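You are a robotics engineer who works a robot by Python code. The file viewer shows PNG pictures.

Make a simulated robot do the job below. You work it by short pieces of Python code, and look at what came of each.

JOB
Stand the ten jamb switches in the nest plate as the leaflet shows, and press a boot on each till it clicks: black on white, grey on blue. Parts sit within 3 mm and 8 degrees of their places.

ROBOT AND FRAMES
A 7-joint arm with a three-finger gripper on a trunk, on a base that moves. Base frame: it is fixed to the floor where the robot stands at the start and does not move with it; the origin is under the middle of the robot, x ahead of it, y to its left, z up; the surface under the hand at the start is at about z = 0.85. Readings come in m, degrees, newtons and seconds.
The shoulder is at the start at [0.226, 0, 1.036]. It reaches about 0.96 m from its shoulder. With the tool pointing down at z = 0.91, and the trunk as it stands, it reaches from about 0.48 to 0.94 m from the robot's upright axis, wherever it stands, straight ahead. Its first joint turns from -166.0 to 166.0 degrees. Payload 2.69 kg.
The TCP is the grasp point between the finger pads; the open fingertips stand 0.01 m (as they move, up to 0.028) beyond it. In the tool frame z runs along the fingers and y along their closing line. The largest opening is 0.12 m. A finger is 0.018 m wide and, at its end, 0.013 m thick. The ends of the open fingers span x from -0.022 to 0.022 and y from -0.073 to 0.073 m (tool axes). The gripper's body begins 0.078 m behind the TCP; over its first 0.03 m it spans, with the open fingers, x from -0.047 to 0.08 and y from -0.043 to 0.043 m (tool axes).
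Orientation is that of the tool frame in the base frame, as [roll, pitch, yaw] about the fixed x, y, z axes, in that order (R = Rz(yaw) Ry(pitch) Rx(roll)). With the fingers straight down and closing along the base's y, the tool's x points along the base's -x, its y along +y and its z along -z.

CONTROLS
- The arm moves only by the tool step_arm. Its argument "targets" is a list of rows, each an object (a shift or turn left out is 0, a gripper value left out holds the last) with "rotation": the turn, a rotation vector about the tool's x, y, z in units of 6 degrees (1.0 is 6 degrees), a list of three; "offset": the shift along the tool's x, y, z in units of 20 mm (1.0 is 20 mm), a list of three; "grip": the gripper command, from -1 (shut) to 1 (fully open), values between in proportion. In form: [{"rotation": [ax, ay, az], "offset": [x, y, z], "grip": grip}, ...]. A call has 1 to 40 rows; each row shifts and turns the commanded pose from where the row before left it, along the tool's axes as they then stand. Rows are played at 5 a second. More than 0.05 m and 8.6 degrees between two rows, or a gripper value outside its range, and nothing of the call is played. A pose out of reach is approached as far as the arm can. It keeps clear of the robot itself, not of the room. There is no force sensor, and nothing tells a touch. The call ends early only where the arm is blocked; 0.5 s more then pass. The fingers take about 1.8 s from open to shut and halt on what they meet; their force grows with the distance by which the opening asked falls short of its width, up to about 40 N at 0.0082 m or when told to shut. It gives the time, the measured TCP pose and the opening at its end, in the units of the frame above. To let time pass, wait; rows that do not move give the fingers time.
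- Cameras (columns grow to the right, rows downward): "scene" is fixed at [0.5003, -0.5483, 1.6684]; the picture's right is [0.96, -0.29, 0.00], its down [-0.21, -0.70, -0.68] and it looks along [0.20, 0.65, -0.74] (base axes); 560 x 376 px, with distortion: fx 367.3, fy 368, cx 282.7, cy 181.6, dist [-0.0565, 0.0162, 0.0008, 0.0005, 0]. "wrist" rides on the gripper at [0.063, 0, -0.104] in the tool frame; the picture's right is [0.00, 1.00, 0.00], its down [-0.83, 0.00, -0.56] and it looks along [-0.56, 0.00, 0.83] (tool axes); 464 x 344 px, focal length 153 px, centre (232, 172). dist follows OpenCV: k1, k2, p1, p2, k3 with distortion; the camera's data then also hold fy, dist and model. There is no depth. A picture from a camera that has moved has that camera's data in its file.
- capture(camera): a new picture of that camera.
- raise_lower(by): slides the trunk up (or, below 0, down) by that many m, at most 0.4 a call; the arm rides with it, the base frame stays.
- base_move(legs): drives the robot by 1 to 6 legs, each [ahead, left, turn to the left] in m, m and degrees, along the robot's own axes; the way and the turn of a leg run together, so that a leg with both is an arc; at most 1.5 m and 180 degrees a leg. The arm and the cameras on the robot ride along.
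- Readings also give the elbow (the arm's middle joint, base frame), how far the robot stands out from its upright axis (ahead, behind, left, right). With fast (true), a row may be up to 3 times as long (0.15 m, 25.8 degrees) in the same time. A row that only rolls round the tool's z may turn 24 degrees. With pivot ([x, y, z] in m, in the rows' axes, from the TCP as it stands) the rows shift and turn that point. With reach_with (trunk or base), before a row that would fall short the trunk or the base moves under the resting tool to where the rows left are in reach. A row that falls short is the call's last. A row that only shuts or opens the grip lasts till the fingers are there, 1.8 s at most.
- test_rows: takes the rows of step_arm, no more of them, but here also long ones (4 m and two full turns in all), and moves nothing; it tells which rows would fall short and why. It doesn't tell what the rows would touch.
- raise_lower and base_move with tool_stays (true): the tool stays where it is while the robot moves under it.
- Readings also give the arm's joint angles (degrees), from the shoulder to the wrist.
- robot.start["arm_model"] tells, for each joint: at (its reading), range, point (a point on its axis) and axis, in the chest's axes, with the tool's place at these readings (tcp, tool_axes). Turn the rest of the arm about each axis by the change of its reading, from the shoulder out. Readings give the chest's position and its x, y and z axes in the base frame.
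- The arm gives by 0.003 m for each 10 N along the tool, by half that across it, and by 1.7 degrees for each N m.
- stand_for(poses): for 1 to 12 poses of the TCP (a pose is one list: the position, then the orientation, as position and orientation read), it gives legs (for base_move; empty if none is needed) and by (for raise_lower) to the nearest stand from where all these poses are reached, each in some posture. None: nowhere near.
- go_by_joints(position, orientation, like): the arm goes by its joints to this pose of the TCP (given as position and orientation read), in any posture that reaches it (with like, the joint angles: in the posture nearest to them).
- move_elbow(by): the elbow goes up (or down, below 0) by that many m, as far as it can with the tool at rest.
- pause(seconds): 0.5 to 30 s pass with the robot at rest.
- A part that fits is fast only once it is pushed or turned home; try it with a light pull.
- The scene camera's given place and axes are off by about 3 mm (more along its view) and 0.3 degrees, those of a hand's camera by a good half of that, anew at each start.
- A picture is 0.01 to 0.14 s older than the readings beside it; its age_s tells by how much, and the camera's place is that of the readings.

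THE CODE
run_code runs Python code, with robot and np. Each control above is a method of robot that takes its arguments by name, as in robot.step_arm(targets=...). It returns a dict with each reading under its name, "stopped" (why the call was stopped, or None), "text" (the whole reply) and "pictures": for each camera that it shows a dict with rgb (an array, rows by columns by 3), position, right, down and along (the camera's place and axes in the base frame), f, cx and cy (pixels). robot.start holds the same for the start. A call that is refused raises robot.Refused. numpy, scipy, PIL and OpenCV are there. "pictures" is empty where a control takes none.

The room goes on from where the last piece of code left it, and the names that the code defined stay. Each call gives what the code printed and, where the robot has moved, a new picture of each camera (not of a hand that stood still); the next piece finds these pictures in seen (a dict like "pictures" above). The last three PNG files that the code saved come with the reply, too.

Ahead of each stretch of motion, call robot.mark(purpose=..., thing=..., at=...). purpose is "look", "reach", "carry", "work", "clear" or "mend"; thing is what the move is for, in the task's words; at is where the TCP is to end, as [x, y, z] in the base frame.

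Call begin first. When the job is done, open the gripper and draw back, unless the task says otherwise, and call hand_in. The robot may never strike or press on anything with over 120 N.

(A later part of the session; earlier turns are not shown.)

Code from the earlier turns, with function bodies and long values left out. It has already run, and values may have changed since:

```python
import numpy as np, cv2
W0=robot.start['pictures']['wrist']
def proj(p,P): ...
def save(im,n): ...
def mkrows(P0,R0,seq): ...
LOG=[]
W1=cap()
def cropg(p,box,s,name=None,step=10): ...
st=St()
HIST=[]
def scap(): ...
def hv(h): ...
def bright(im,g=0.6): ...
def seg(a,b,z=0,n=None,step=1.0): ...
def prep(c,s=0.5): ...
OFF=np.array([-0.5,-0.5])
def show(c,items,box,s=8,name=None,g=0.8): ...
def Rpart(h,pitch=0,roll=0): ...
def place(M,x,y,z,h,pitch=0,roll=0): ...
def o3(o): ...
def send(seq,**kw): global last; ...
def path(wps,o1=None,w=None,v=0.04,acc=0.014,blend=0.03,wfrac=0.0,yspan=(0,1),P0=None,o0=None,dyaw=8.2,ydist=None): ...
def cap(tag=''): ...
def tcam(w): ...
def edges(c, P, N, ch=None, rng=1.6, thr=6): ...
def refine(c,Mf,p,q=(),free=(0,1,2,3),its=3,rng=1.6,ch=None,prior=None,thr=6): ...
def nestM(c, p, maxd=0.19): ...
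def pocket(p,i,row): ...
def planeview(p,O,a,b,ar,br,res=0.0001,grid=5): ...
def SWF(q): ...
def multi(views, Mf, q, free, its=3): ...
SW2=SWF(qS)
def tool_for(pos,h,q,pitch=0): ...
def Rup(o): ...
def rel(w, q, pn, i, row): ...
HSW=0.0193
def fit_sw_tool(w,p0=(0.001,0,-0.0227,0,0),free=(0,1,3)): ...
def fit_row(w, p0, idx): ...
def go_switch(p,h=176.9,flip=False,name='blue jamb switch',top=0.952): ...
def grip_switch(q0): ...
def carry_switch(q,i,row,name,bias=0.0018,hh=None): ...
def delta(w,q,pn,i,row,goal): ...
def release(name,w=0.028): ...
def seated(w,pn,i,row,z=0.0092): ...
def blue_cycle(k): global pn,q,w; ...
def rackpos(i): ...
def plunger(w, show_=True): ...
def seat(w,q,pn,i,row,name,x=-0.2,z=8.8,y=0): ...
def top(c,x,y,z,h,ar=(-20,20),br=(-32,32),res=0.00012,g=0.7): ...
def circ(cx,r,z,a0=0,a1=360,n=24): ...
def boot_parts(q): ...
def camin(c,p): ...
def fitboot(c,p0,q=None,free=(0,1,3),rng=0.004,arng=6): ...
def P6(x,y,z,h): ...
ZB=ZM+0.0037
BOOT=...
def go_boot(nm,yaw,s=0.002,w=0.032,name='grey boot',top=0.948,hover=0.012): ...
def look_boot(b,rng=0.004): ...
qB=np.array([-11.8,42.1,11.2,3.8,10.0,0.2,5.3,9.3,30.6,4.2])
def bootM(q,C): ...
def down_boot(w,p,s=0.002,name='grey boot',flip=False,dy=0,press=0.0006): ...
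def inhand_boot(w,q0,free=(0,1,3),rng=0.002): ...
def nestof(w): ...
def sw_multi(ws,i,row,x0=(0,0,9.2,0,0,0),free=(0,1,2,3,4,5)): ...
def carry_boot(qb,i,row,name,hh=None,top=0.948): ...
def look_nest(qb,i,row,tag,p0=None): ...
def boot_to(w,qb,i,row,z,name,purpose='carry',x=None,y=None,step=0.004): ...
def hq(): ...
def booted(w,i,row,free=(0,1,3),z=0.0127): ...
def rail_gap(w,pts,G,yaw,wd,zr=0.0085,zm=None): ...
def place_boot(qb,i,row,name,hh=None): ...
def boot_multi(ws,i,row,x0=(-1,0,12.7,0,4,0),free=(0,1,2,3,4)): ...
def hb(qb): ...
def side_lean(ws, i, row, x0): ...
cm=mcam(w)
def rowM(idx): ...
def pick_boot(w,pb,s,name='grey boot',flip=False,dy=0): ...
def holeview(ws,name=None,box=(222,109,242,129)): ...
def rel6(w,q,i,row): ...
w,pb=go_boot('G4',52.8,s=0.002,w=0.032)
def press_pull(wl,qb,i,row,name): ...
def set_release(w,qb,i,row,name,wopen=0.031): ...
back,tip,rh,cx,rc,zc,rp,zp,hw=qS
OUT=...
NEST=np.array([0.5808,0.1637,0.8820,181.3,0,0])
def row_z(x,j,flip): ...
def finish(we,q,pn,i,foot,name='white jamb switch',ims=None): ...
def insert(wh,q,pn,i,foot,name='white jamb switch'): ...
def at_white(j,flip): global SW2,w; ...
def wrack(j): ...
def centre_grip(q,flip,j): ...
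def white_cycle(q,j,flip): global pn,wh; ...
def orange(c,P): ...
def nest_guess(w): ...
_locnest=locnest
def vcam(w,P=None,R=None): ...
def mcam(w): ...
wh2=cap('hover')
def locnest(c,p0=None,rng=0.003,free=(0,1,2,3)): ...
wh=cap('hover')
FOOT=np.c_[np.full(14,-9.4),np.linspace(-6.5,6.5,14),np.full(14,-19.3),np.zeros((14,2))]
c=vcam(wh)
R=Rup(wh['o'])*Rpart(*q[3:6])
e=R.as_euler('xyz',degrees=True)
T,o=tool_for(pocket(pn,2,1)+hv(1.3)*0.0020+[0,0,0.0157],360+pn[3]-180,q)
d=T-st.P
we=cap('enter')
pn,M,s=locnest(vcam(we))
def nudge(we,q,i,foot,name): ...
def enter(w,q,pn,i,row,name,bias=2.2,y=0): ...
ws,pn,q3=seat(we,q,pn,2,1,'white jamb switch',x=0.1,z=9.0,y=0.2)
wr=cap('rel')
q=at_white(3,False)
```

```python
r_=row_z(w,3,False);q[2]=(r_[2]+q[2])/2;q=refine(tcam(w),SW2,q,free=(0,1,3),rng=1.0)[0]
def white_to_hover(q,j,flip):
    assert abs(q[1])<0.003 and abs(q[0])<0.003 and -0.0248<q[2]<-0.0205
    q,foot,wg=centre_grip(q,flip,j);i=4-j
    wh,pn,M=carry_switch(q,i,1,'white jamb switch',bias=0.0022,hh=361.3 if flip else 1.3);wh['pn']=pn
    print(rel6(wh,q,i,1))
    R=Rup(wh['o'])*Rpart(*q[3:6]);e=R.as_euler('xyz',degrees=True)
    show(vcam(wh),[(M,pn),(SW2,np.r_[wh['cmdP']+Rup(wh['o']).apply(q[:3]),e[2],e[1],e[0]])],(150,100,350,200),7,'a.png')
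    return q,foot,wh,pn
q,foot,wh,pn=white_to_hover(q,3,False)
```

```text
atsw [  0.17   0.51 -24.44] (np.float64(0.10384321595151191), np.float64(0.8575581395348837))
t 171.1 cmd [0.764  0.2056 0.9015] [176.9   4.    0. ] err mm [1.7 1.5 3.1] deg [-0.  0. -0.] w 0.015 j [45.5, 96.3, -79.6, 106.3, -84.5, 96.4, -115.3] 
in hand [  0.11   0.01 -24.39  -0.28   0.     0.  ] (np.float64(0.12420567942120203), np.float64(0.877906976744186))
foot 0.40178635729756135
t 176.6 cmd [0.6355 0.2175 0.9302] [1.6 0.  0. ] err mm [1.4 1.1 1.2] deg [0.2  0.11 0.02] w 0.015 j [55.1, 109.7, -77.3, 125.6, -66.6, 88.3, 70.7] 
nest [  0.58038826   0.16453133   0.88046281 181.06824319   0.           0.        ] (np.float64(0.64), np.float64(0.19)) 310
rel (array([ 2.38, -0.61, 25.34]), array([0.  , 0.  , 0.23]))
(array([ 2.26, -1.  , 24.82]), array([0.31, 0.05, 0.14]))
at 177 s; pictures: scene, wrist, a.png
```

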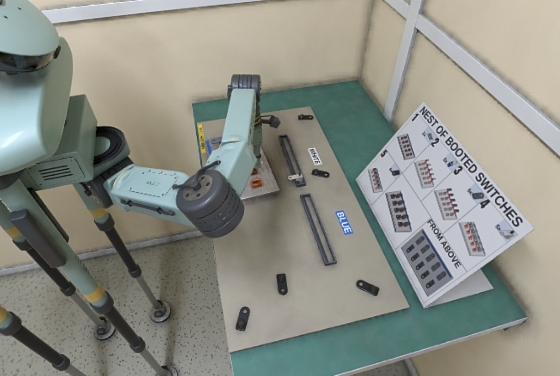

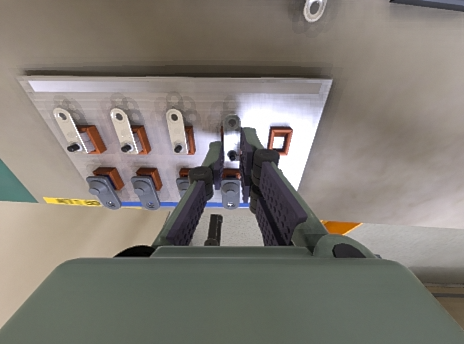

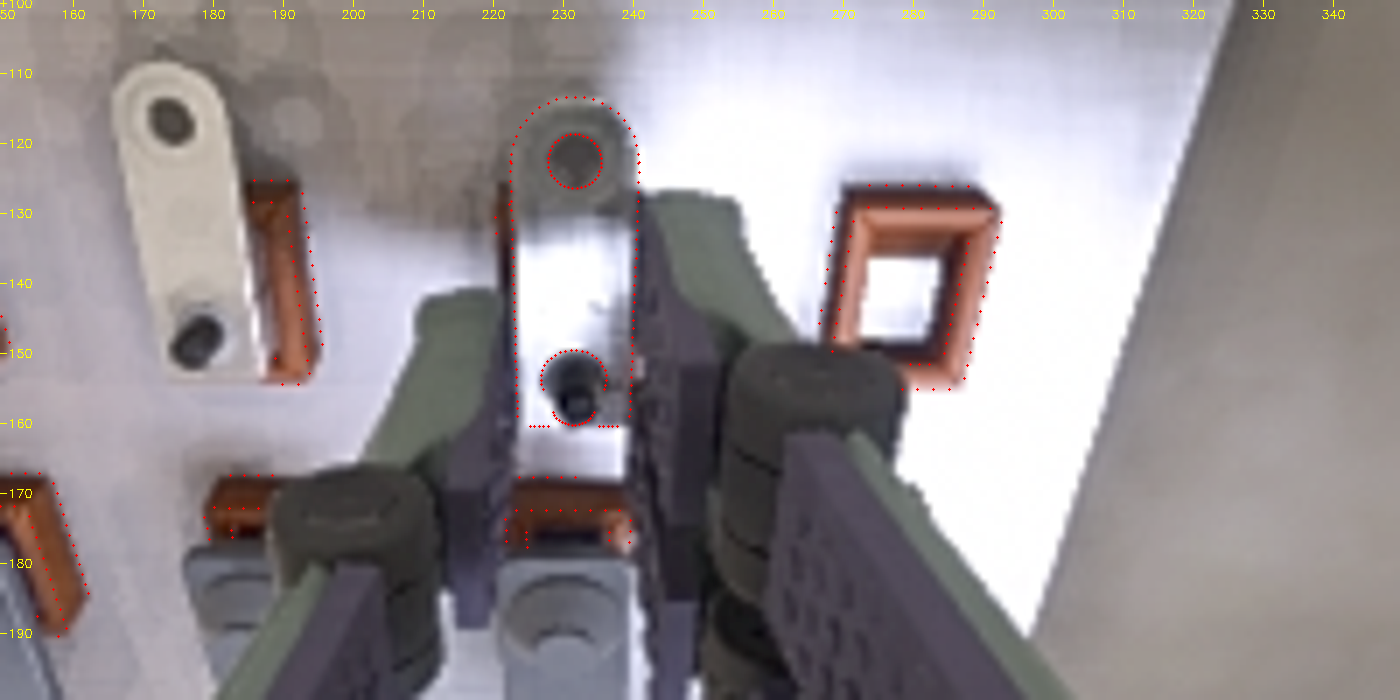

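```python
insert(wh,q,pn,1,-0.05)
q=at_white(4,True)
```

```text
t 177.6 cmd [0.6353 0.2178 0.9203] [1.4 0.  0. ] err mm [2.  2.9 4.3] deg [ 0.1   0.2  -0.05] w 0.015 j [54.9, 109.3, -78.6, 126.1, -67.5, 87.5, 71.5] 
nest [  0.58013074   0.1640823    0.87971423 181.29092554   0.           0.        ] (np.float64(0.61), np.float64(0.2)) 301
rel (array([ 2.67, -0.03, 16.25]), array([ 0.  ,  0.  , -0.22]))
in hand [  0.03  -0.16 -24.39   0.31   0.     0.  ] (np.float64(0.20034912938936758), np.float64(0.8895348837209303))
t 178.7 cmd [0.6323 0.2178 0.913 ] [1.4 0.  0. ] err mm [2.8 1.2 3.7] deg [ 0.   -0.2  -0.25] w 0.015 j [55.0, 109.2, -79.0, 127.1, -68.5, 86.7, 72.3] 
nest [  0.57941845   0.16401482   0.8778992  181.4497311    0.           0.        ] (np.float64(0.7), np.float64(0.19)) 307
rel (array([ 0.56, -0.07, 10.71]), array([ 0.  ,  0.  , -0.38]))
in hand [  0.1   -0.18 -24.39   0.14   0.     0.  ] (np.float64(0.2062199810155775), np.float64(0.9186046511627907))
t 179.5 cmd [0.6323 0.2178 0.913 ] [1.4 0.  0. ] err mm [-0.   1.7  1.7] deg [-0.    0.1  -0.25] w 0.0291 j [55.1, 109.0, -79.3, 127.3, -68.4, 86.6, 72.3] 
t 181.6 cmd [0.7615 0.1607 0.9015] [-3.1 -4.   0. ] err mm [-0.3  2.1  1.8] deg [-0.11 -0.19 -0.11] w 0.0289 j [53.1, 105.5, -85.8, 108.2, -77.5, 86.9, 58.8] 
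before grip [  1.69  -0.51 -23.77 179.6    0.     0.  ] (np.float64(0.3003596107975307), np.float64(0.9798657718120806))
at 182 s; pictures: scene, wrist, a.png, c.png
```

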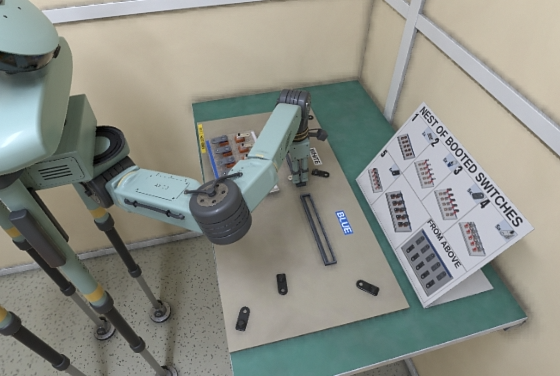

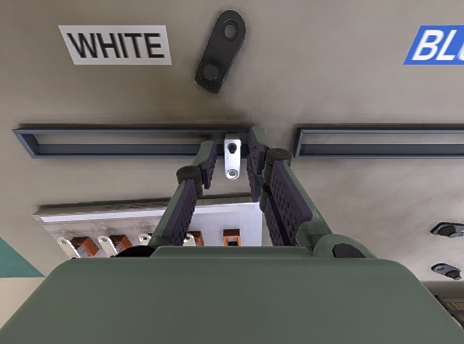

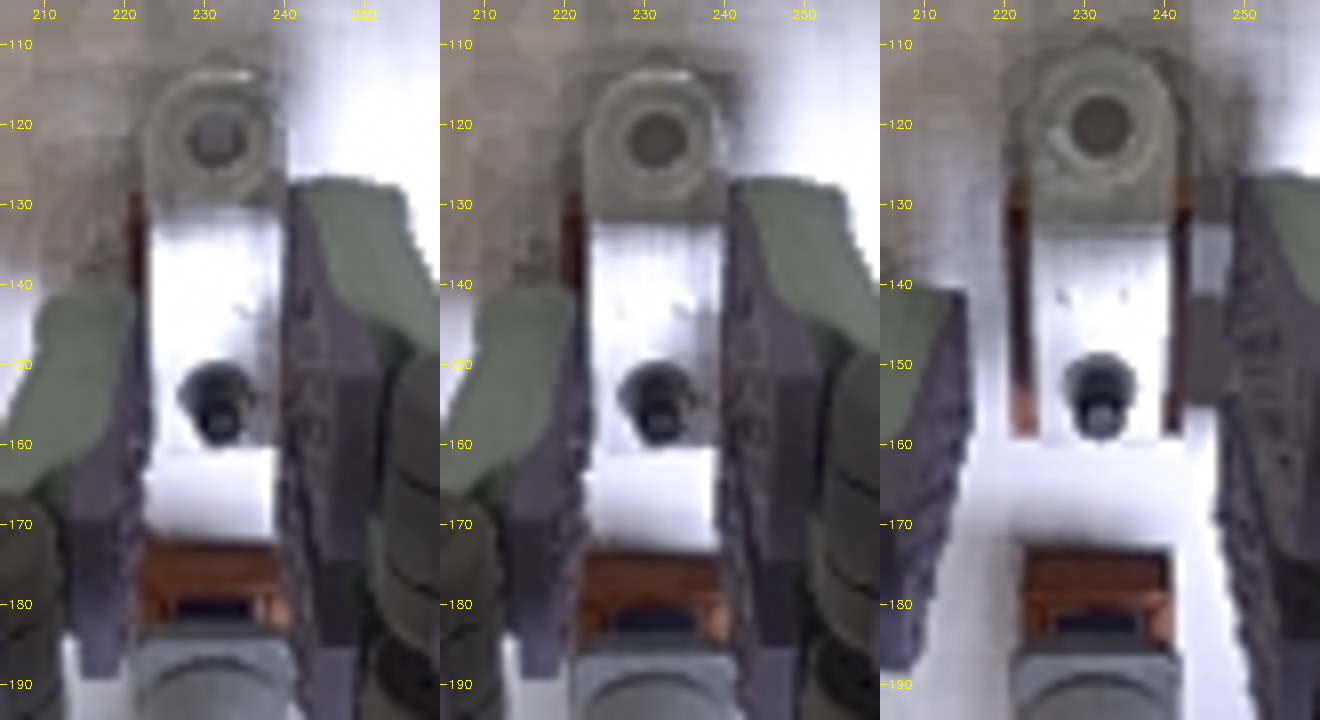

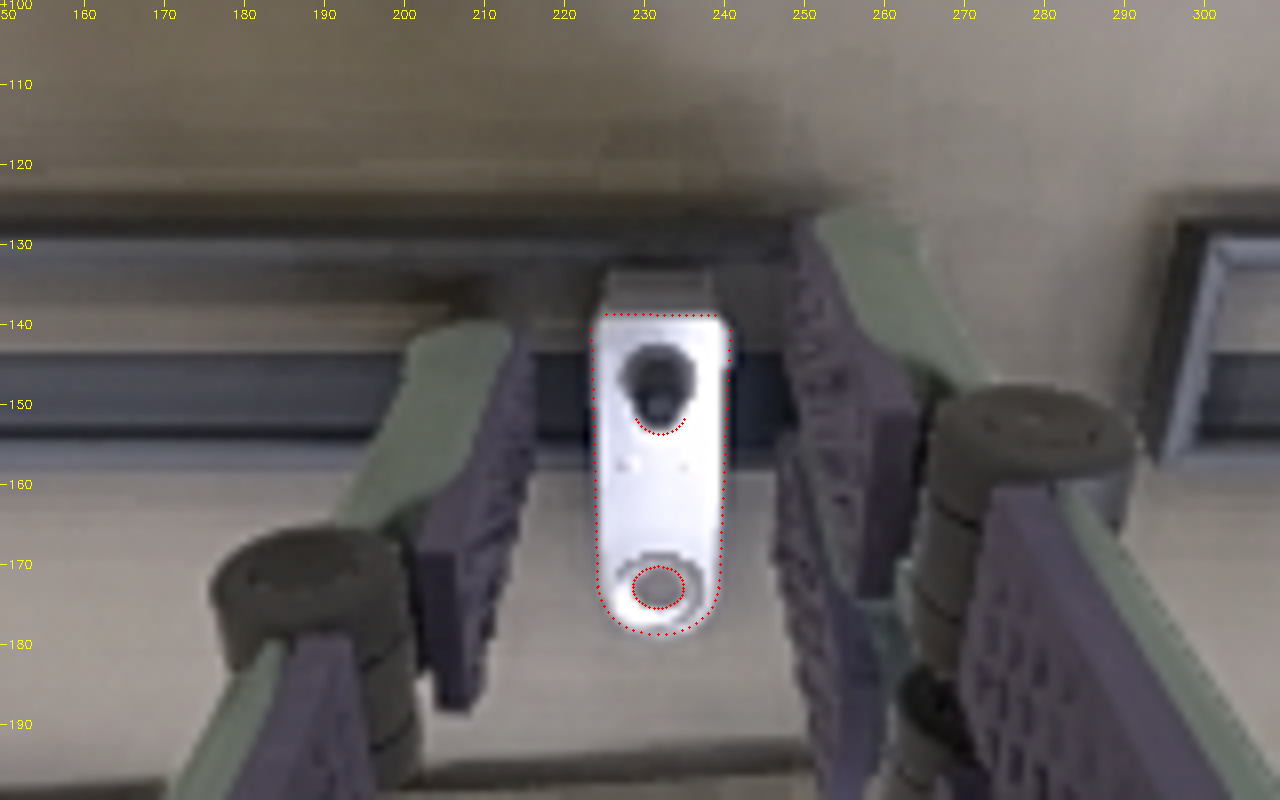

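```python
p,M,s=fitboot(mcam(w),BOOT['K4'],rng=0.003,arng=3);print('K4',np.round(p,4),s);BOOT['K4']=(BOOT['K4']*2+p)/3
q,foot,wh,pn=white_to_hover(q,4,True)
cropg(wh,(213,115,250,186),12,'b.png',5)
```

```text
K4 [  0.8256   0.176    0.8634 -33.6567   0.       0.    ] (np.float64(0.2874242254426294), np.float64(0.8837209302325582))
t 182.5 cmd [0.7615 0.1607 0.9015] [-3.1 -4.   0. ] err mm [-0.4  2.   1.7] deg [-0.11 -0.19 -0.11] w 0.0151 j [53.1, 105.6, -85.8, 108.2, -77.5, 86.9, 58.8] 
in hand [  1.63  -0.36 -23.77 179.26   0.     0.  ] (np.float64(0.23905141366668015), np.float64(0.9060402684563759))
foot 0.21718636205561376
t 188.3 cmd [0.6384 0.1647 0.9296] [181.6   0.    0. ] err mm [ 1.6  1.3 -0.1] deg [ 0.2   0.01 -0.2 ] w 0.0151 j [61.0, 99.3, -72.4, 126.6, -71.8, 98.0, -113.0] 
nest [  0.58211314   0.16519447   0.88097171 181.40102628   0.           0.        ] (np.float64(0.78), np.float64(0.1)) 258
rel (array([ 0.85, -1.56, 24.83]), array([ 0. ,  0. , -0.1]))
(array([ 0.98, -1.54, 24.55]), array([ 0.07,  0.1 , -0.07]))
at 188 s; pictures: scene, wrist, a.png, b.png
```

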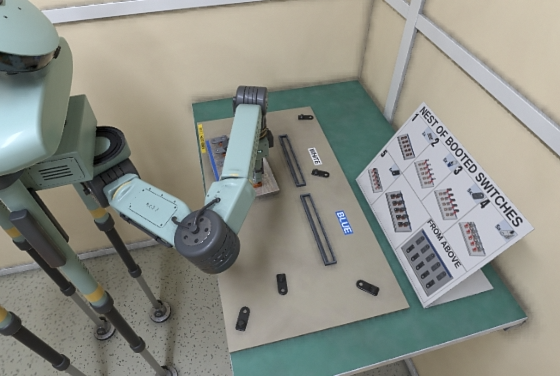

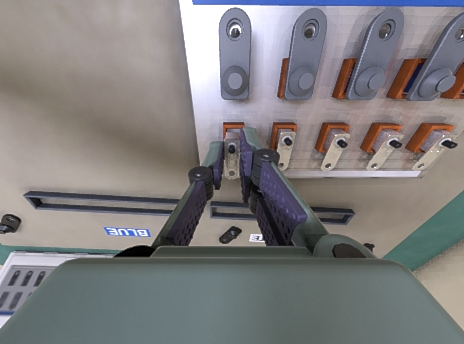

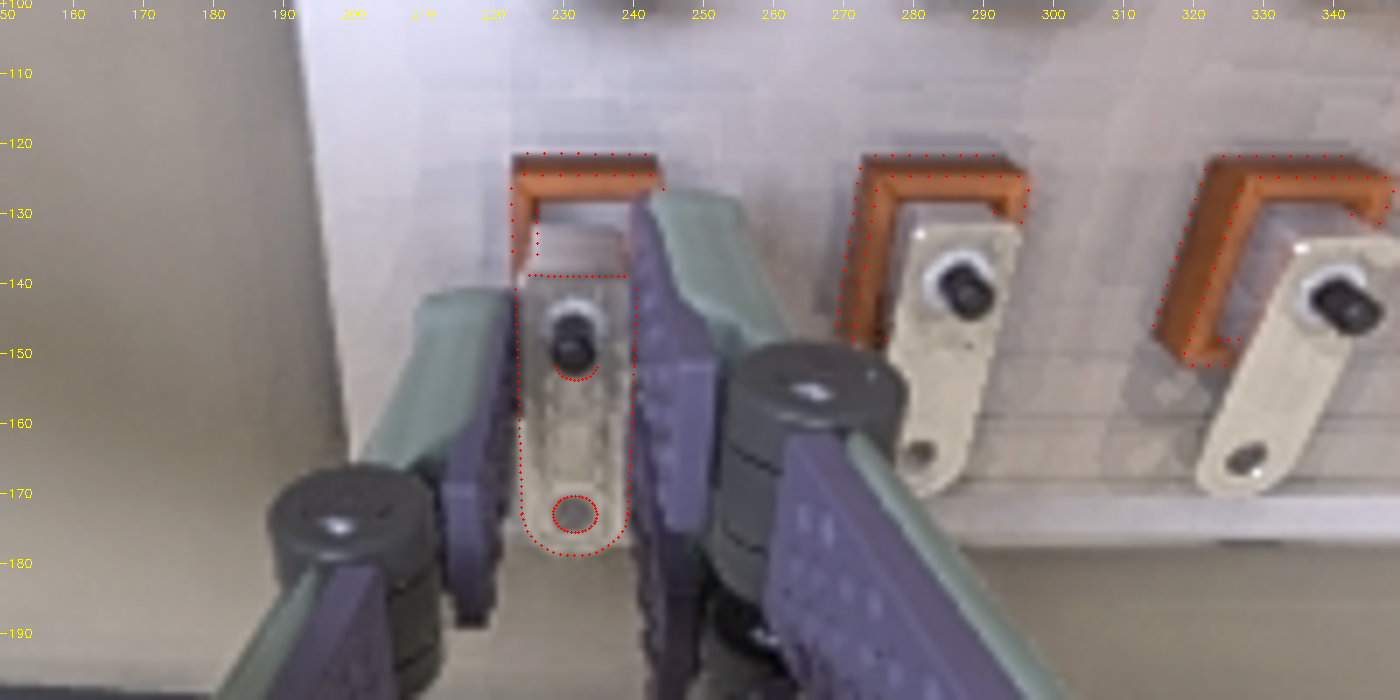

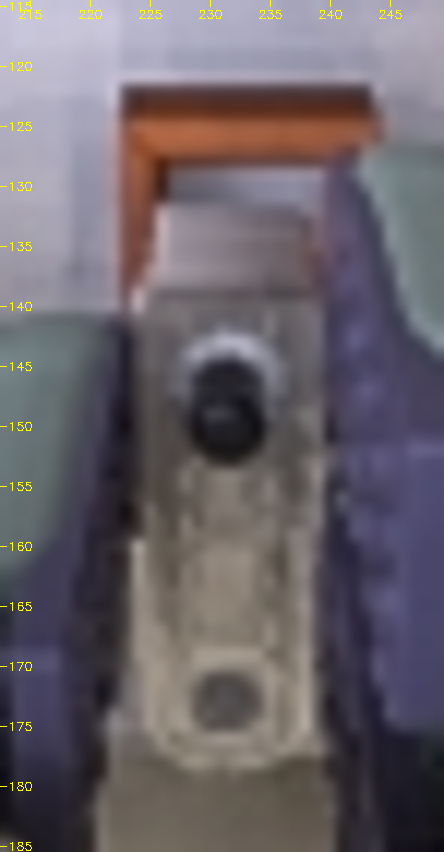

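```python
insert(wh,q,pn,0,0.0)
g3v=[x for x in LOG if x.get('tag')=='boot' and x['cmdP'][1]<-0.2]
for nm,p0 in (('K1',P6(0.504,-0.221,ZB,62)),('K2',P6(0.624,-0.139,ZB,-98)),('K3',BOOT['K3'])):
    res=[]
    for c_ in ([mcam(g3v[0]),W0,W1] if nm!='K3' else [mcam(g3v[0])]):
        p,M,s=fitboot(c_,p0,rng=0.008,arng=6);print(nm,np.round(p,4),s);res.append(p)
    BOOT[nm]=res[0]
cm=mcam(g3v[0]);show(cm,[(bootM(qB,camin(cm,BOOT[n])),BOOT[n]) for n in ('K1','K2')],(60,100,160,240),7,'b.png')
```

```text
t 189.3 cmd [0.6397 0.166  0.9202] [181.7   0.    0. ] err mm [1.  2.4 3.3] deg [ 0.2   0.01 -0.3 ] w 0.0151 j [60.8, 98.9, -73.4, 126.9, -72.7, 97.4, -112.9] 
nest [  0.58265728   0.16508136   0.87841799 181.49768036   0.           0.        ] (np.float64(0.83), np.float64(0.11)) 257
rel (array([ 1.65, -0.27, 18.05]), array([ 0. ,  0. , -0.1]))
in hand [  2.07   0.42 -23.77 180.39   0.     0.  ] (np.float64(0.25510320117616087), np.float64(0.87248322147651))
t 190.3 cmd [0.6401 0.1663 0.9202] [181.7   0.    0. ] err mm [0.5 2.1 3.2] deg [ 0.3   0.01 -0.3 ] w 0.0151 j [60.8, 98.9, -73.4, 126.8, -72.7, 97.4, -112.9] 
rel (array([ 1.3 , -0.27, 18.01]), array([ 0.  ,  0.  , -0.17]))
Traceback (most recent call last):
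  File "code83", line 2, in <module>
    insert(wh,q,pn,0,0.0)
    ~~~~~~^^^^^^^^^^^^^^^
  File "code71", line 18, in insert
    we,pn=nudge(we,q,i,foot,name);assert rel(we,q,pn,i,1)[0][2]<16.9
                                         ^^^^^^^^^^^^^^^^^^^^^^^^^^^
AssertionError
at 190 s; pictures: scene, wrist, a.png
```

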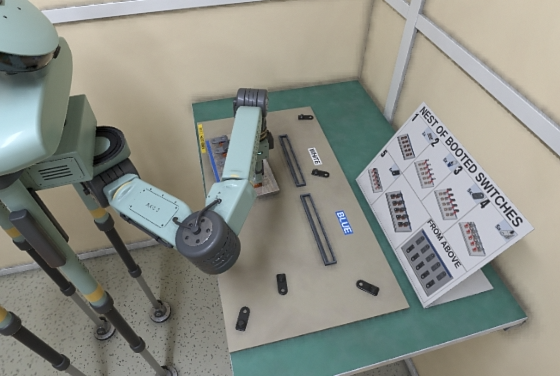

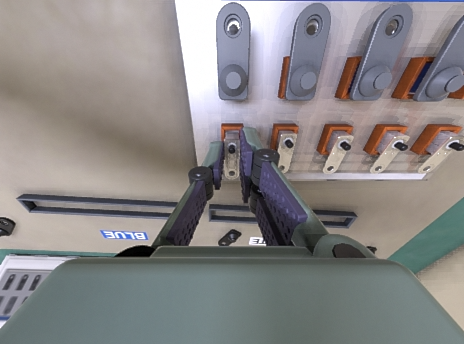

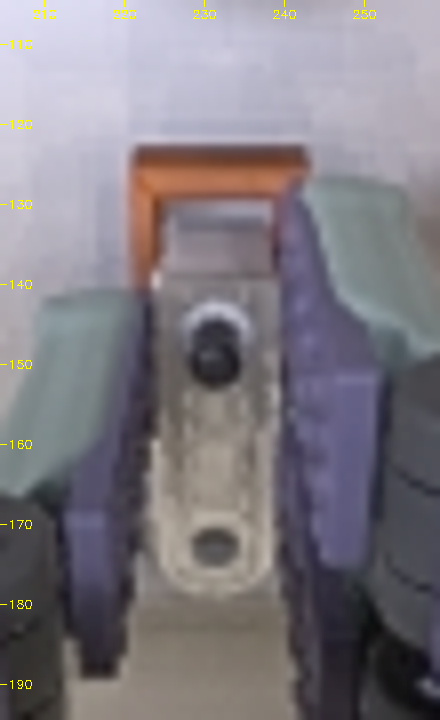

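```python
we=LOG[-1];print(rel6(we,q,0,1))
a=np.mean([robot.capture(camera='wrist')['pictures']['wrist']['rgb'].astype(float) for i in range(8)],0).astype(np.uint8)
save(np.hstack([bright(cropg(x,(218,119,246,156),20,step=2),0.8) for x in (wh,a)]),'a.png')
np.set_printoptions(linewidth=220)
for v in (130,131,133,135,137):
    print(v,(a[v,220:244,0].astype(int)-a[v,220:244,2]))
for x in HIST[-4:]: print(x[0],x[2]-x[0],x[5])
```

```text
(array([ 1.62, -0.19, 17.33]), array([ 0.18,  0.3 , -0.08]))
130 [ 17  66  97  99  81  58  44  38  34  31  27  24  24  22  20  19  18  20  25  24   6 -12 -19 -19]
131 [ 16  63  94  92  65  34  15   8   5   3   1  -1  -2  -3  -4  -5  -5  -3   6  10  -1 -14 -20 -19]
133 [ 12  54  85  84  54  20   0  -6  -6  -6  -5  -5  -4  -4  -4  -4  -2   2  11  12  -2 -17 -21 -19]
135 [  8  46  77  78  52  20   2  -2  -3  -2  -2  -1   0   1   2   3   4   7  12   7  -6 -19 -22 -20]
137 [  5  40  68  68  45  19   4   0   0   0   1   1   1   2   3   3   4   7   7   0 -13 -23 -24 -23]
[0.76146708 0.16071235 0.90151446] [-0.00036708  0.00198765  0.00168554] [53.1, 105.6, -85.8, 108.2, -77.5, 86.9, 58.8]
[0.63842245 0.1647161  0.92957305] [ 0.00157755  0.0012839  -0.00007305] [61.0, 99.3, -72.4, 126.6, -71.8, 98.0, -113.0]
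[0.63973391 0.16600864 0.92024305] [0.00096609 0.00239136 0.00325695] [60.8, 98.9, -73.4, 126.9, -72.7, 97.4, -112.9]
[0.64007673 0.16628769 0.92024305] [0.00052327 0.00211231 0.00315695] [60.8, 98.9, -73.4, 126.8, -72.7, 97.4, -112.9]
at 190 s; pictures: a.png
```

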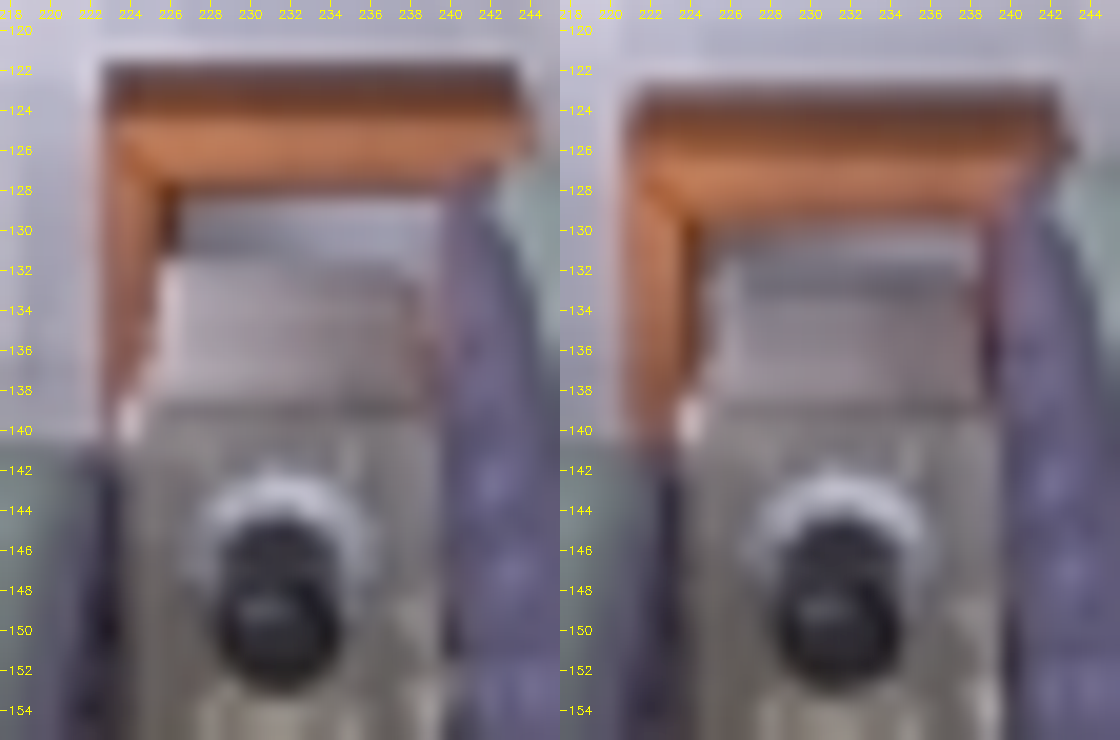

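```python
T=st.P+[0,-0.0002,-0.003]
robot.mark(purpose='carry',thing='white jamb switch',at=T.tolist())
send([(T,st.o,None)])
we=cap('enter');pn,M,s=locnest(vcam(we));we['pn']=pn;r_=rel(we,q,pn,0,1)[0];print(r_,s)
assert r_[2]<16.6
finish(we,q,pn,0,0.0,ims=[bright(cropg(we,(205,105,260,195),8),0.8)])
g3v=[x for x in LOG if x.get('tag')=='boot' and x['cmdP'][1]<-0.2]
for nm,p0 in (('K1',P6(0.504,-0.221,ZB,62)),('K2',P6(0.624,-0.139,ZB,-98)),('K3',BOOT['K3'])):
    res=[]
    for c_ in ([mcam(g3v[0]),W0,W1] if nm!='K3' else [mcam(g3v[0])]):
        p,M,s=fitboot(c_,p0,rng=0.008,arng=6);print(nm,np.round(p,4),s);res.append(p)
    BOOT[nm]=res[0]
cm=mcam(g3v[0]);show(cm,[(bootM(qB,camin(cm,BOOT[n])),BOOT[n]) for n in ('K1','K2')],(60,100,160,240),7,'b.png')
```

```text
t 190.7 cmd [0.6401 0.1661 0.9172] [181.7   0.    0. ] err mm [0.5 2.3 6. ] deg [ 0.2  -0.09 -0.3 ] w 0.0151 j [60.7, 98.8, -73.5, 126.8, -72.8, 97.4, -112.9] 
[ 1.31 -0.32 17.84] (np.float64(0.87), np.float64(0.1))
Traceback (most recent call last):
  File "code85", line 6, in <module>
    assert r_[2]<16.6
           ^^^^^^^^^^
AssertionError
at 191 s; pictures: scene, wrist
```

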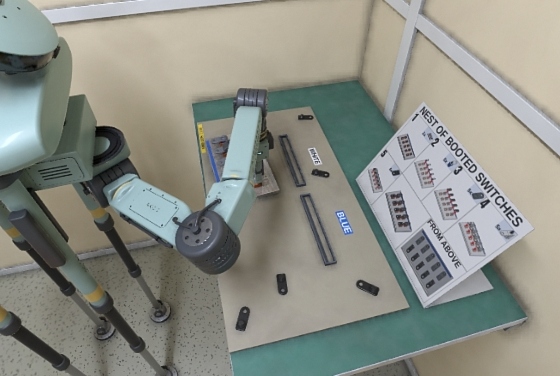

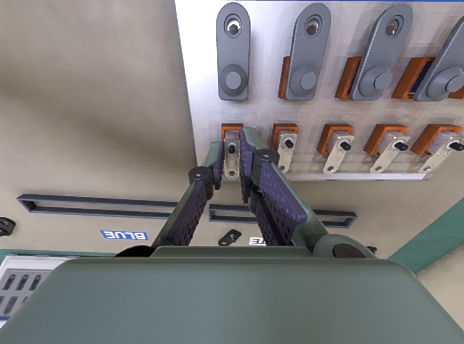

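```python
print(last['text'])
print(robot.test_rows(targets=mkrows(st.P,st.R,[(st.P+[0,0,-0.01],st.R,None)]))['text'])
S=scap();u,v=proj(S,pocket(NEST,0,1));cropg(S,(u-40,v-70,u+50,v+25),10,'b.png')
ok_=[x for x in LOG if x.get('tag')=='enter' and abs(x['o'][0]-181.5)<1 and x['cmdP'][0]>0.62]
for x in ok_: print(np.round(x['cmdP'],4),np.round(x['o'],1))
save(np.hstack([bright(cropg(x,(218,119,246,185),11,step=4),0.8) for x in (ok_[0],ok_[1],ok_[-3],ok_[-1])]),'a.png')
```

```text
clock: 190.7
position: [0.6406, 0.1684, 0.9232]
orientation: [179.8, 0.1, -178.6]
width: 0.0151
joint angles: [60.7, 98.8, -73.5, 126.8, -72.8, 97.4, -112.9]
elbow: [0.4821, -0.1552, 1.0996]
joints allow a turn about the tool's z of: [290.0, -60.0]
trunk travel left (down, up): [-0.613, 0.0]
robot x, y, heading: [0.0511, 0.1424, -0.4]
stands out: [0.637, 0.306, 0.306, 0.355]
chest position: [0.1765, 0.142, 1.0354]
chest axes: [[1.0, 0.0001, 0.0009], [-0.0001, 1.0, 0.0], [-0.0009, 0.0, 1.0]]
every row is in reach
[0.6318 0.3748 0.9203] [181.6   0.    0. ]
[0.6306 0.3741 0.9199] [181.6   0.    0. ]
[0.6344 0.2674 0.9176] [181.7   0.    0. ]
[0.6338 0.2685 0.9143] [181.7   0.    0. ]
[0.6332 0.2684 0.9184] [181.3   3.2  -6.2]
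[0.6397 0.166  0.9202] [181.7   0.    0. ]
[0.6401 0.1663 0.9202] [181.7   0.    0. ]
[0.6401 0.1661 0.9172] [181.7   0.    0. ]
at 191 s; pictures: scene, wrist, b.png, a.png
```

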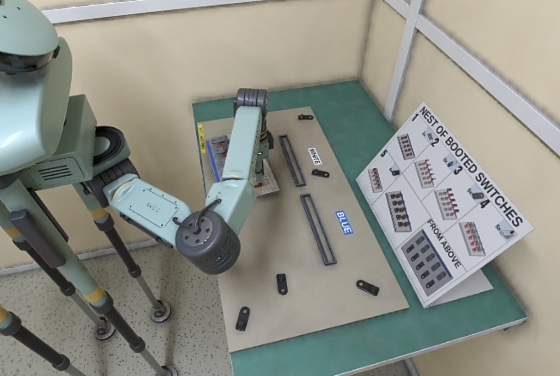

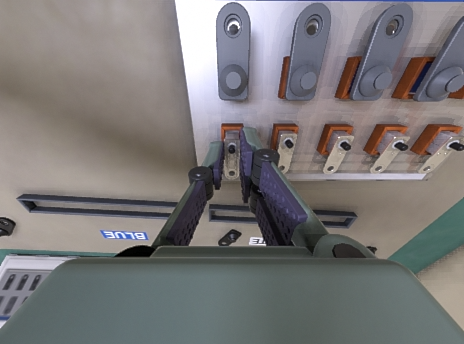

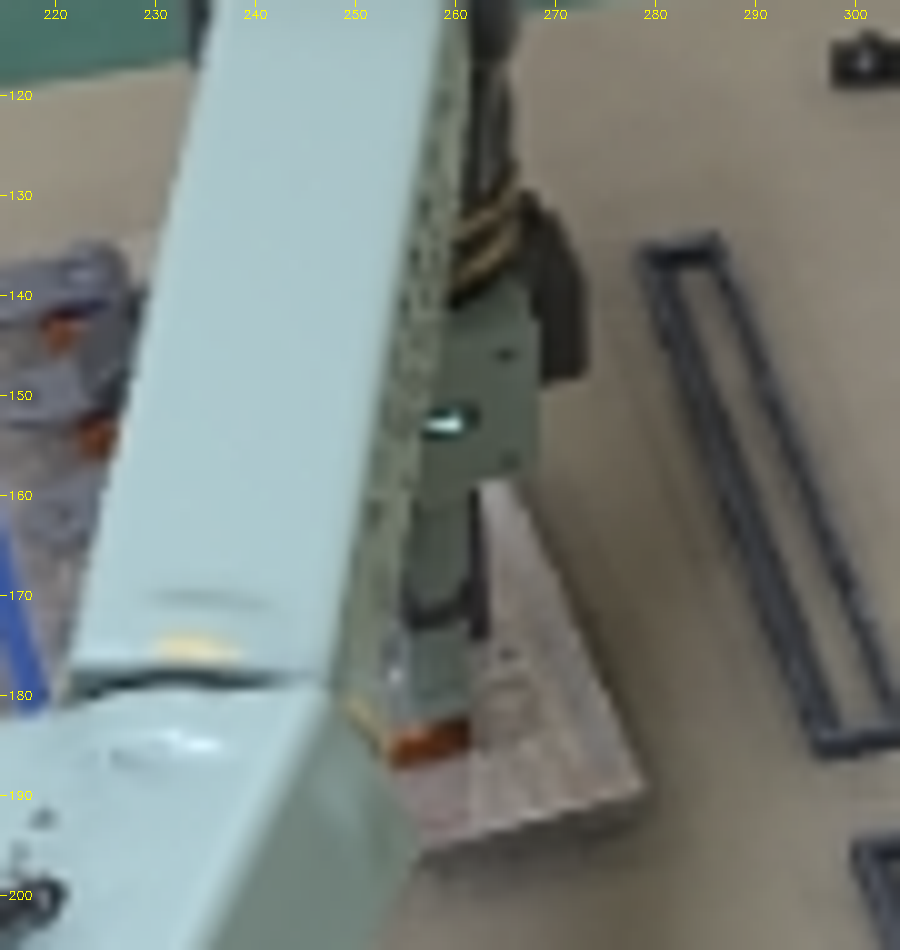

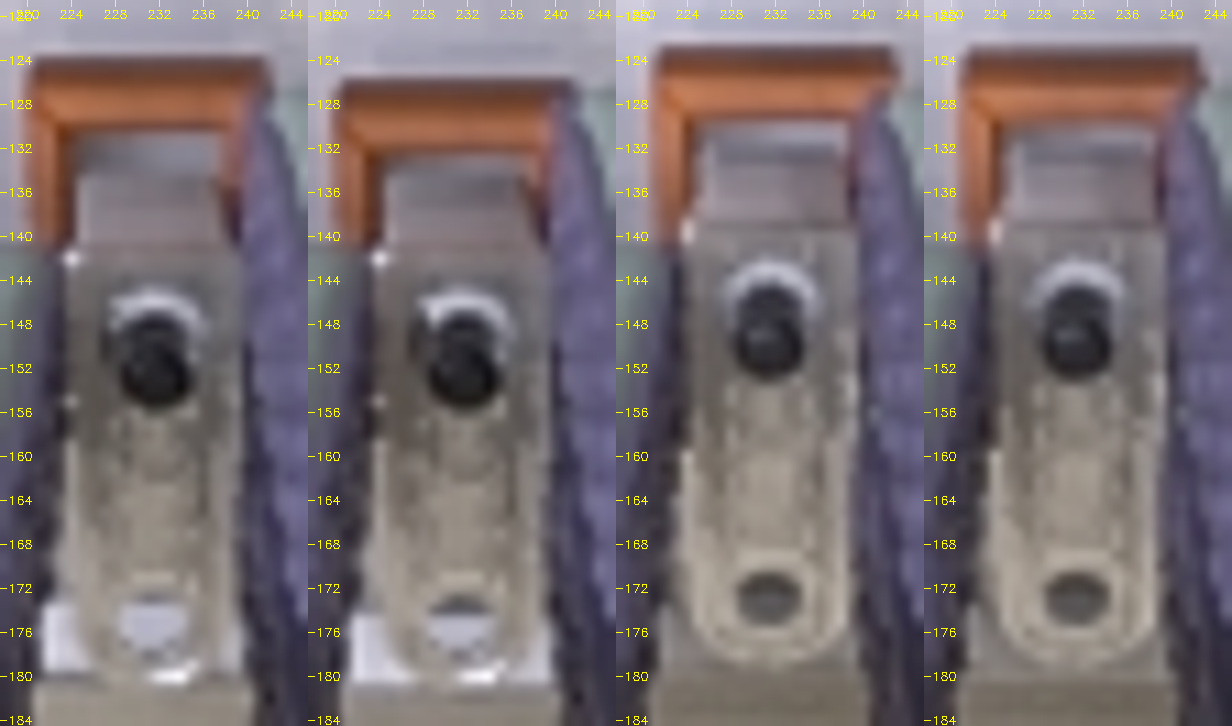

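```python
P_=st.P.copy();T=P_+[0.0005,-0.0009,0.0025]
robot.mark(purpose='mend',thing='white jamb switch',at=T.tolist())
send([(P_+[0.0005,-0.0009,0.0062],st.o,None),(P_+[0.0005,-0.0009,0.0045],st.o,None),(T,st.o,None)])
we=cap('enter');pn,M,s=locnest(vcam(we));we['pn']=pn;r_=rel(we,q,pn,0,1)[0];print(r_,s)
save(np.hstack([bright(cropg(x,(218,119,246,156),20,step=2),0.8) for x in LOG[-2:]]),'a.png')
```

```text
t 191.7 cmd [0.6406 0.1652 0.9197] [181.7   0.    0. ] err mm [1.  2.6 4.3] deg [ 0.2  -0.09 -0.3 ] w 0.0151 j [60.7, 98.9, -73.4, 126.7, -72.8, 97.5, -113.0] 
[ 2.66 -0.77 18.66] (np.float64(0.86), np.float64(0.1))
at 192 s; pictures: scene, wrist, a.png
```

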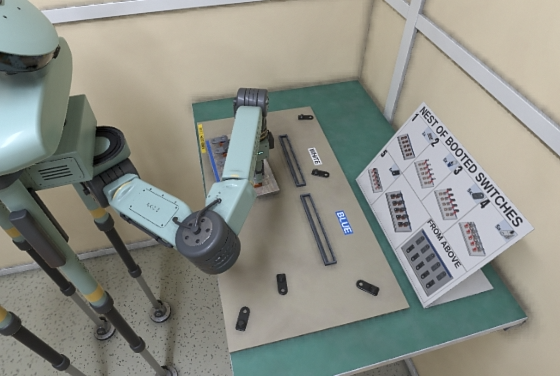

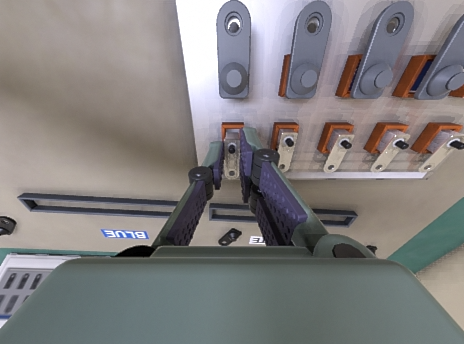

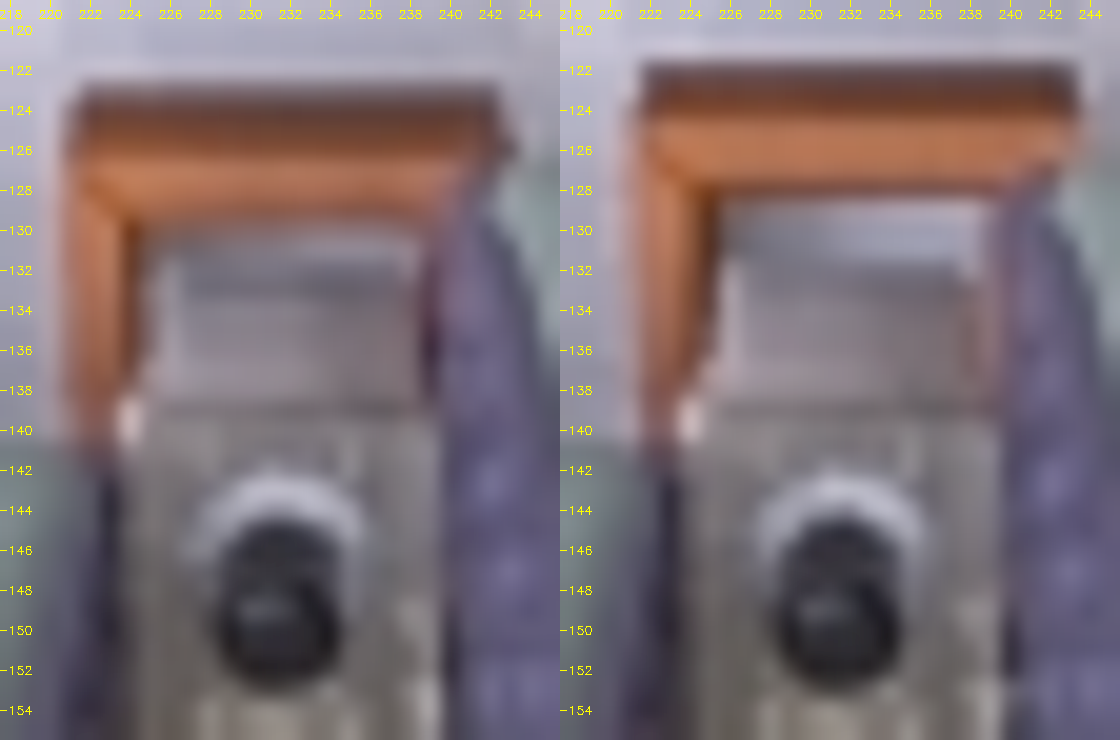

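```python
import inspect
we=cap('enter');pn,M,s=locnest(vcam(we));we['pn']=pn;print(pn,s,rel(we,q,pn,0,1))
save(np.hstack([bright(cropg(we,(190,90,275,200),7),0.8)]),'a.png')
for x in LOG[-12:]:
    if 'pn' in x: print(x.get('tag'),np.round(x['cmdP'],4),np.round(x['pn'],4))
```

```text
[  0.58249295   0.16465892   0.87729904 181.57680754   0.           0.        ] (np.float64(0.85), np.float64(0.1)) (array([ 2.65, -0.77, 18.67]), array([ 0.  ,  0.  , -0.18]))
hover [0.6355 0.2175 0.9302] [  0.5804   0.1645   0.8805 181.0682   0.       0.    ]
enter [0.6353 0.2178 0.9203] [  0.5801   0.1641   0.8797 181.2909   0.       0.    ]
rel [0.6323 0.2178 0.913 ] [  0.5815   0.1637   0.8806 181.3112   0.       0.    ]
hover [0.6384 0.1647 0.9296] [  0.5821   0.1652   0.881  181.401    0.       0.    ]
enter [0.6397 0.166  0.9202] [  0.5827   0.1651   0.8784 181.4977   0.       0.    ]
enter [0.6401 0.1663 0.9202] [  0.5833   0.1653   0.8785 181.5692   0.       0.    ]
enter [0.6401 0.1661 0.9172] [  0.5833   0.1652   0.8756 181.5664   0.       0.    ]
enter [0.6406 0.1652 0.9197] [  0.5825   0.1647   0.8773 181.5741   0.       0.    ]
enter [0.6406 0.1652 0.9197] [  0.5825   0.1647   0.8773 181.5768   0.       0.    ]
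at 192 s; pictures: a.png
```

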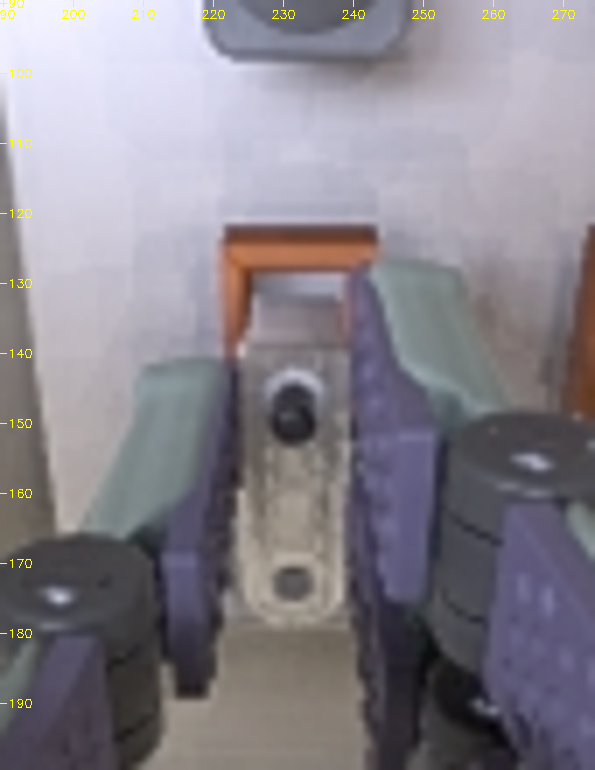

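```python
T=st.P+np.array([-0.0005,0.0013,0.0045])
robot.mark(purpose='mend',thing='white jamb switch',at=T.tolist())
send([(st.P+[0,0.0003,0.0025],st.o,None),(T,st.o,None)])
we=cap('enter');pn,M,s=locnest(vcam(we));we['pn']=pn;print(pn,s,rel(we,q,pn,0,1))
q2,_,s=refine(tcam(we),SW2,q,free=(0,1,3),rng=1.0);print('in hand',np.round(q2*[1000,1000,1000,1,1,1],2),s)
save(np.hstack([bright(cropg(we,(190,90,275,200),7),0.8)]),'a.png')
```

```text
t 192.6 cmd [0.6401 0.1665 0.9242] [181.7   0.    0. ] err mm [1.1 1.9 3. ] deg [ 0.2  -0.09 -0.3 ] w 0.0151 j [60.6, 99.1, -73.1, 126.7, -72.5, 97.6, -112.8] 
[  0.58252841   0.16500195   0.88045976 181.51194605   0.           0.        ] (np.float64(0.83), np.float64(0.1)) (array([ 2.14,  0.26, 20.01]), array([ 0.  ,  0.  , -0.11]))
in hand [  2.13   0.22 -23.77 179.8    0.     0.  ] (np.float64(0.2883415786081942), np.float64(0.9328859060402684))
at 193 s; pictures: scene, wrist, a.png
```

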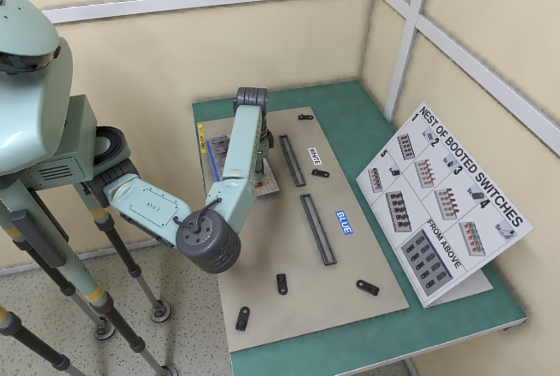

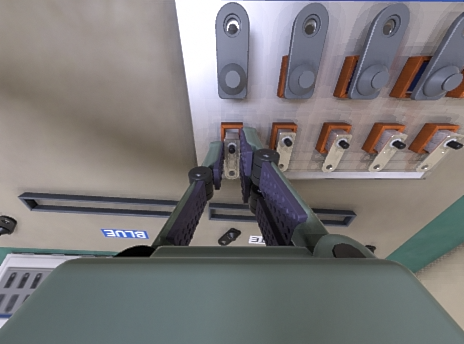

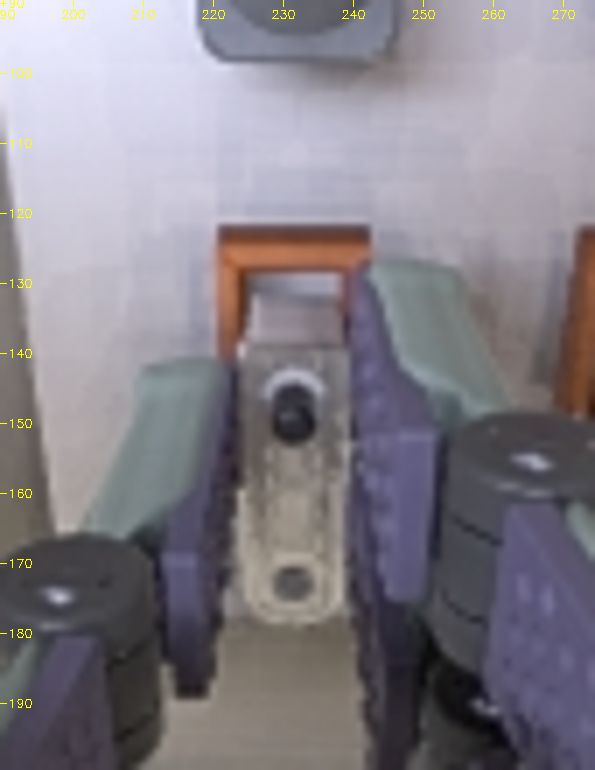

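```python
d,e=delta(we,q,pn,0,1,(2.0,0.6,15.5));T=st.P+d;print(d)
robot.mark(purpose='carry',thing='white jamb switch',at=T.tolist())
send([(st.P+d*[1,1,0.2],st.o,None),(st.P+d*[1,1,0.6],st.o,None),(T,st.o,None)])
we=cap('enter');pn,M,s=locnest(vcam(we));we['pn']=pn;print(pn,s,rel(we,q,pn,0,1))
q2,_,s=refine(tcam(we),SW2,q,free=(0,1,3),rng=1.0);print('in hand',np.round(q2*[1000,1000,1000,1,1,1],2),s)
save(np.hstack([bright(cropg(we,(190,90,275,200),7),0.8)]),'a.png')
```

```text
[-0.00014892  0.00033619 -0.00451   ]
t 193.4 cmd [0.6399 0.1668 0.9197] [181.7   0.    0. ] err mm [-0.1  1.   4.9] deg [ 0.2   0.01 -0.3 ] w 0.0151 j [60.7, 98.9, -73.4, 126.9, -72.7, 97.4, -112.8] 
[  0.58316017   0.16541505   0.87819849 181.53331437   0.           0.        ] (np.float64(0.81), np.float64(0.11)) (array([ 1.36,  0.18, 17.76]), array([ 0.  ,  0.  , -0.13]))
in hand [  2.09   0.4  -23.77 180.37   0.     0.  ] (np.float64(0.22936453932076478), np.float64(0.8657718120805369))
at 193 s; pictures: scene, wrist, a.png
```

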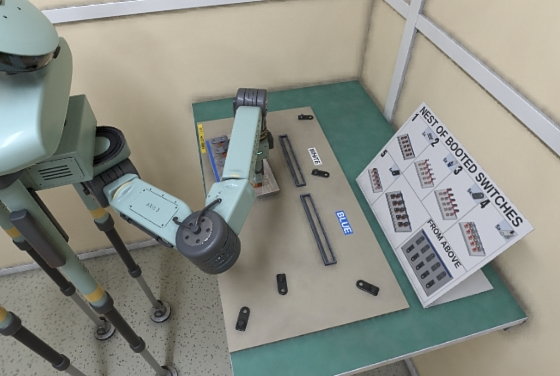

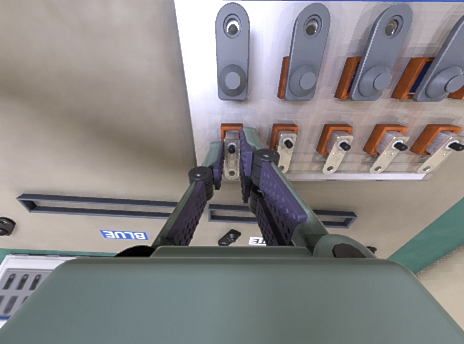

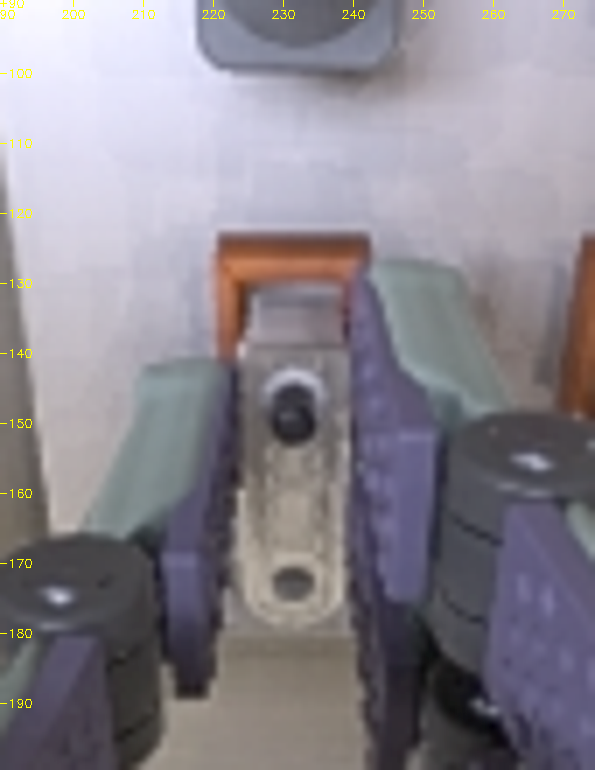

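```python
idx=[k for k,x in enumerate(LOG) if x.get('tag') in('enter','seat','hover') and x['cmdP'][0]>0.62 and 'pn' in x]
for k in idx:
    x=LOG[k];i=int(np.argmin([np.linalg.norm(pocket(x['pn'],i,1)[:2]-x['cmdP'][:2]) for i in range(5)]))
    print(k,x['tag'],i,np.round(x['cmdP'],4),x['o'],rel(x,q,x['pn'],i,1)[0])
```

```text
87 enter 4 [0.6318 0.3748 0.9203] [181.59   0.     0.  ] [ 0.95  0.78 16.97]
88 enter 4 [0.6306 0.3741 0.9199] [181.59   0.     0.  ] [-0.54  0.72 15.33]
93 hover 3 [0.6325 0.3225 0.929 ] [1.38886696 0.         0.        ] [ 2.56  0.37 24.19]
94 enter 3 [0.6373 0.3217 0.92  ] [1.71886696 0.         0.        ] [ 7.17 -0.51 16.69]
95 enter 3 [0.6385 0.3248 0.9182] [1.71886696 0.         0.        ] [ 7.37  0.29 17.64]
96 hover 3 [0.6336 0.3214 0.9252] [1.35 0.   0.  ] [ 5.11 -0.6  19.22]
97 enter 3 [0.6316 0.3214 0.9209] [1.47 0.   0.  ] [ 2.97 -0.62 15.79]
102 hover 2 [0.6345 0.2696 0.9284] [181.6   0.    0. ] [ 0.68  1.41 25.1 ]
103 enter 2 [0.6344 0.2674 0.9176] [181.73   0.     0.  ] [ 0.79 -1.53 19.2 ]
104 enter 2 [0.6338 0.2685 0.9143] [181.73   0.     0.  ] [ 0.76  0.15 17.65]
105 hover 2 [0.634  0.2688 0.9262] [181.5   0.    0. ] [-0.46 -1.75 21.06]
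106 hover 2 [0.634  0.2682 0.9258] [181.59824532   0.03239966  -6.19991567] [-0.83  0.06 21.58]
107 enter 2 [0.6332 0.2684 0.9184] [181.32822154   3.21367029  -6.19294551] [-0.45  0.79 13.74]
112 hover 1 [0.6355 0.2175 0.9302] [1.5835202 0.        0.       ] [ 3.9  -0.9  25.95]
113 enter 1 [0.6353 0.2178 0.9203] [1.3535202 0.        0.       ] [ 4.19 -0.33 16.86]
118 hover 0 [0.6384 0.1647 0.9296] [181.6   0.    0. ] [ 0.85 -1.56 24.83]
119 enter 0 [0.6397 0.166  0.9202] [181.7   0.    0. ] [ 1.65 -0.27 18.05]
120 enter 0 [0.6401 0.1663 0.9202] [181.7   0.    0. ] [ 1.3  -0.27 18.01]
121 enter 0 [0.6401 0.1661 0.9172] [181.7   0.    0. ] [ 1.31 -0.32 17.84]
122 enter 0 [0.6406 0.1652 0.9197] [181.7   0.    0. ] [ 2.66 -0.77 18.66]
123 enter 0 [0.6406 0.1652 0.9197] [181.7   0.    0. ] [ 2.65 -0.77 18.67]
124 enter 0 [0.6401 0.1665 0.9242] [181.7   0.    0. ] [ 2.14  0.26 20.01]
125 enter 0 [0.6399 0.1668 0.9197] [181.7   0.    0. ] [ 1.36  0.18 17.76]
at 193 s; pictures: none, as the robot has not moved
```

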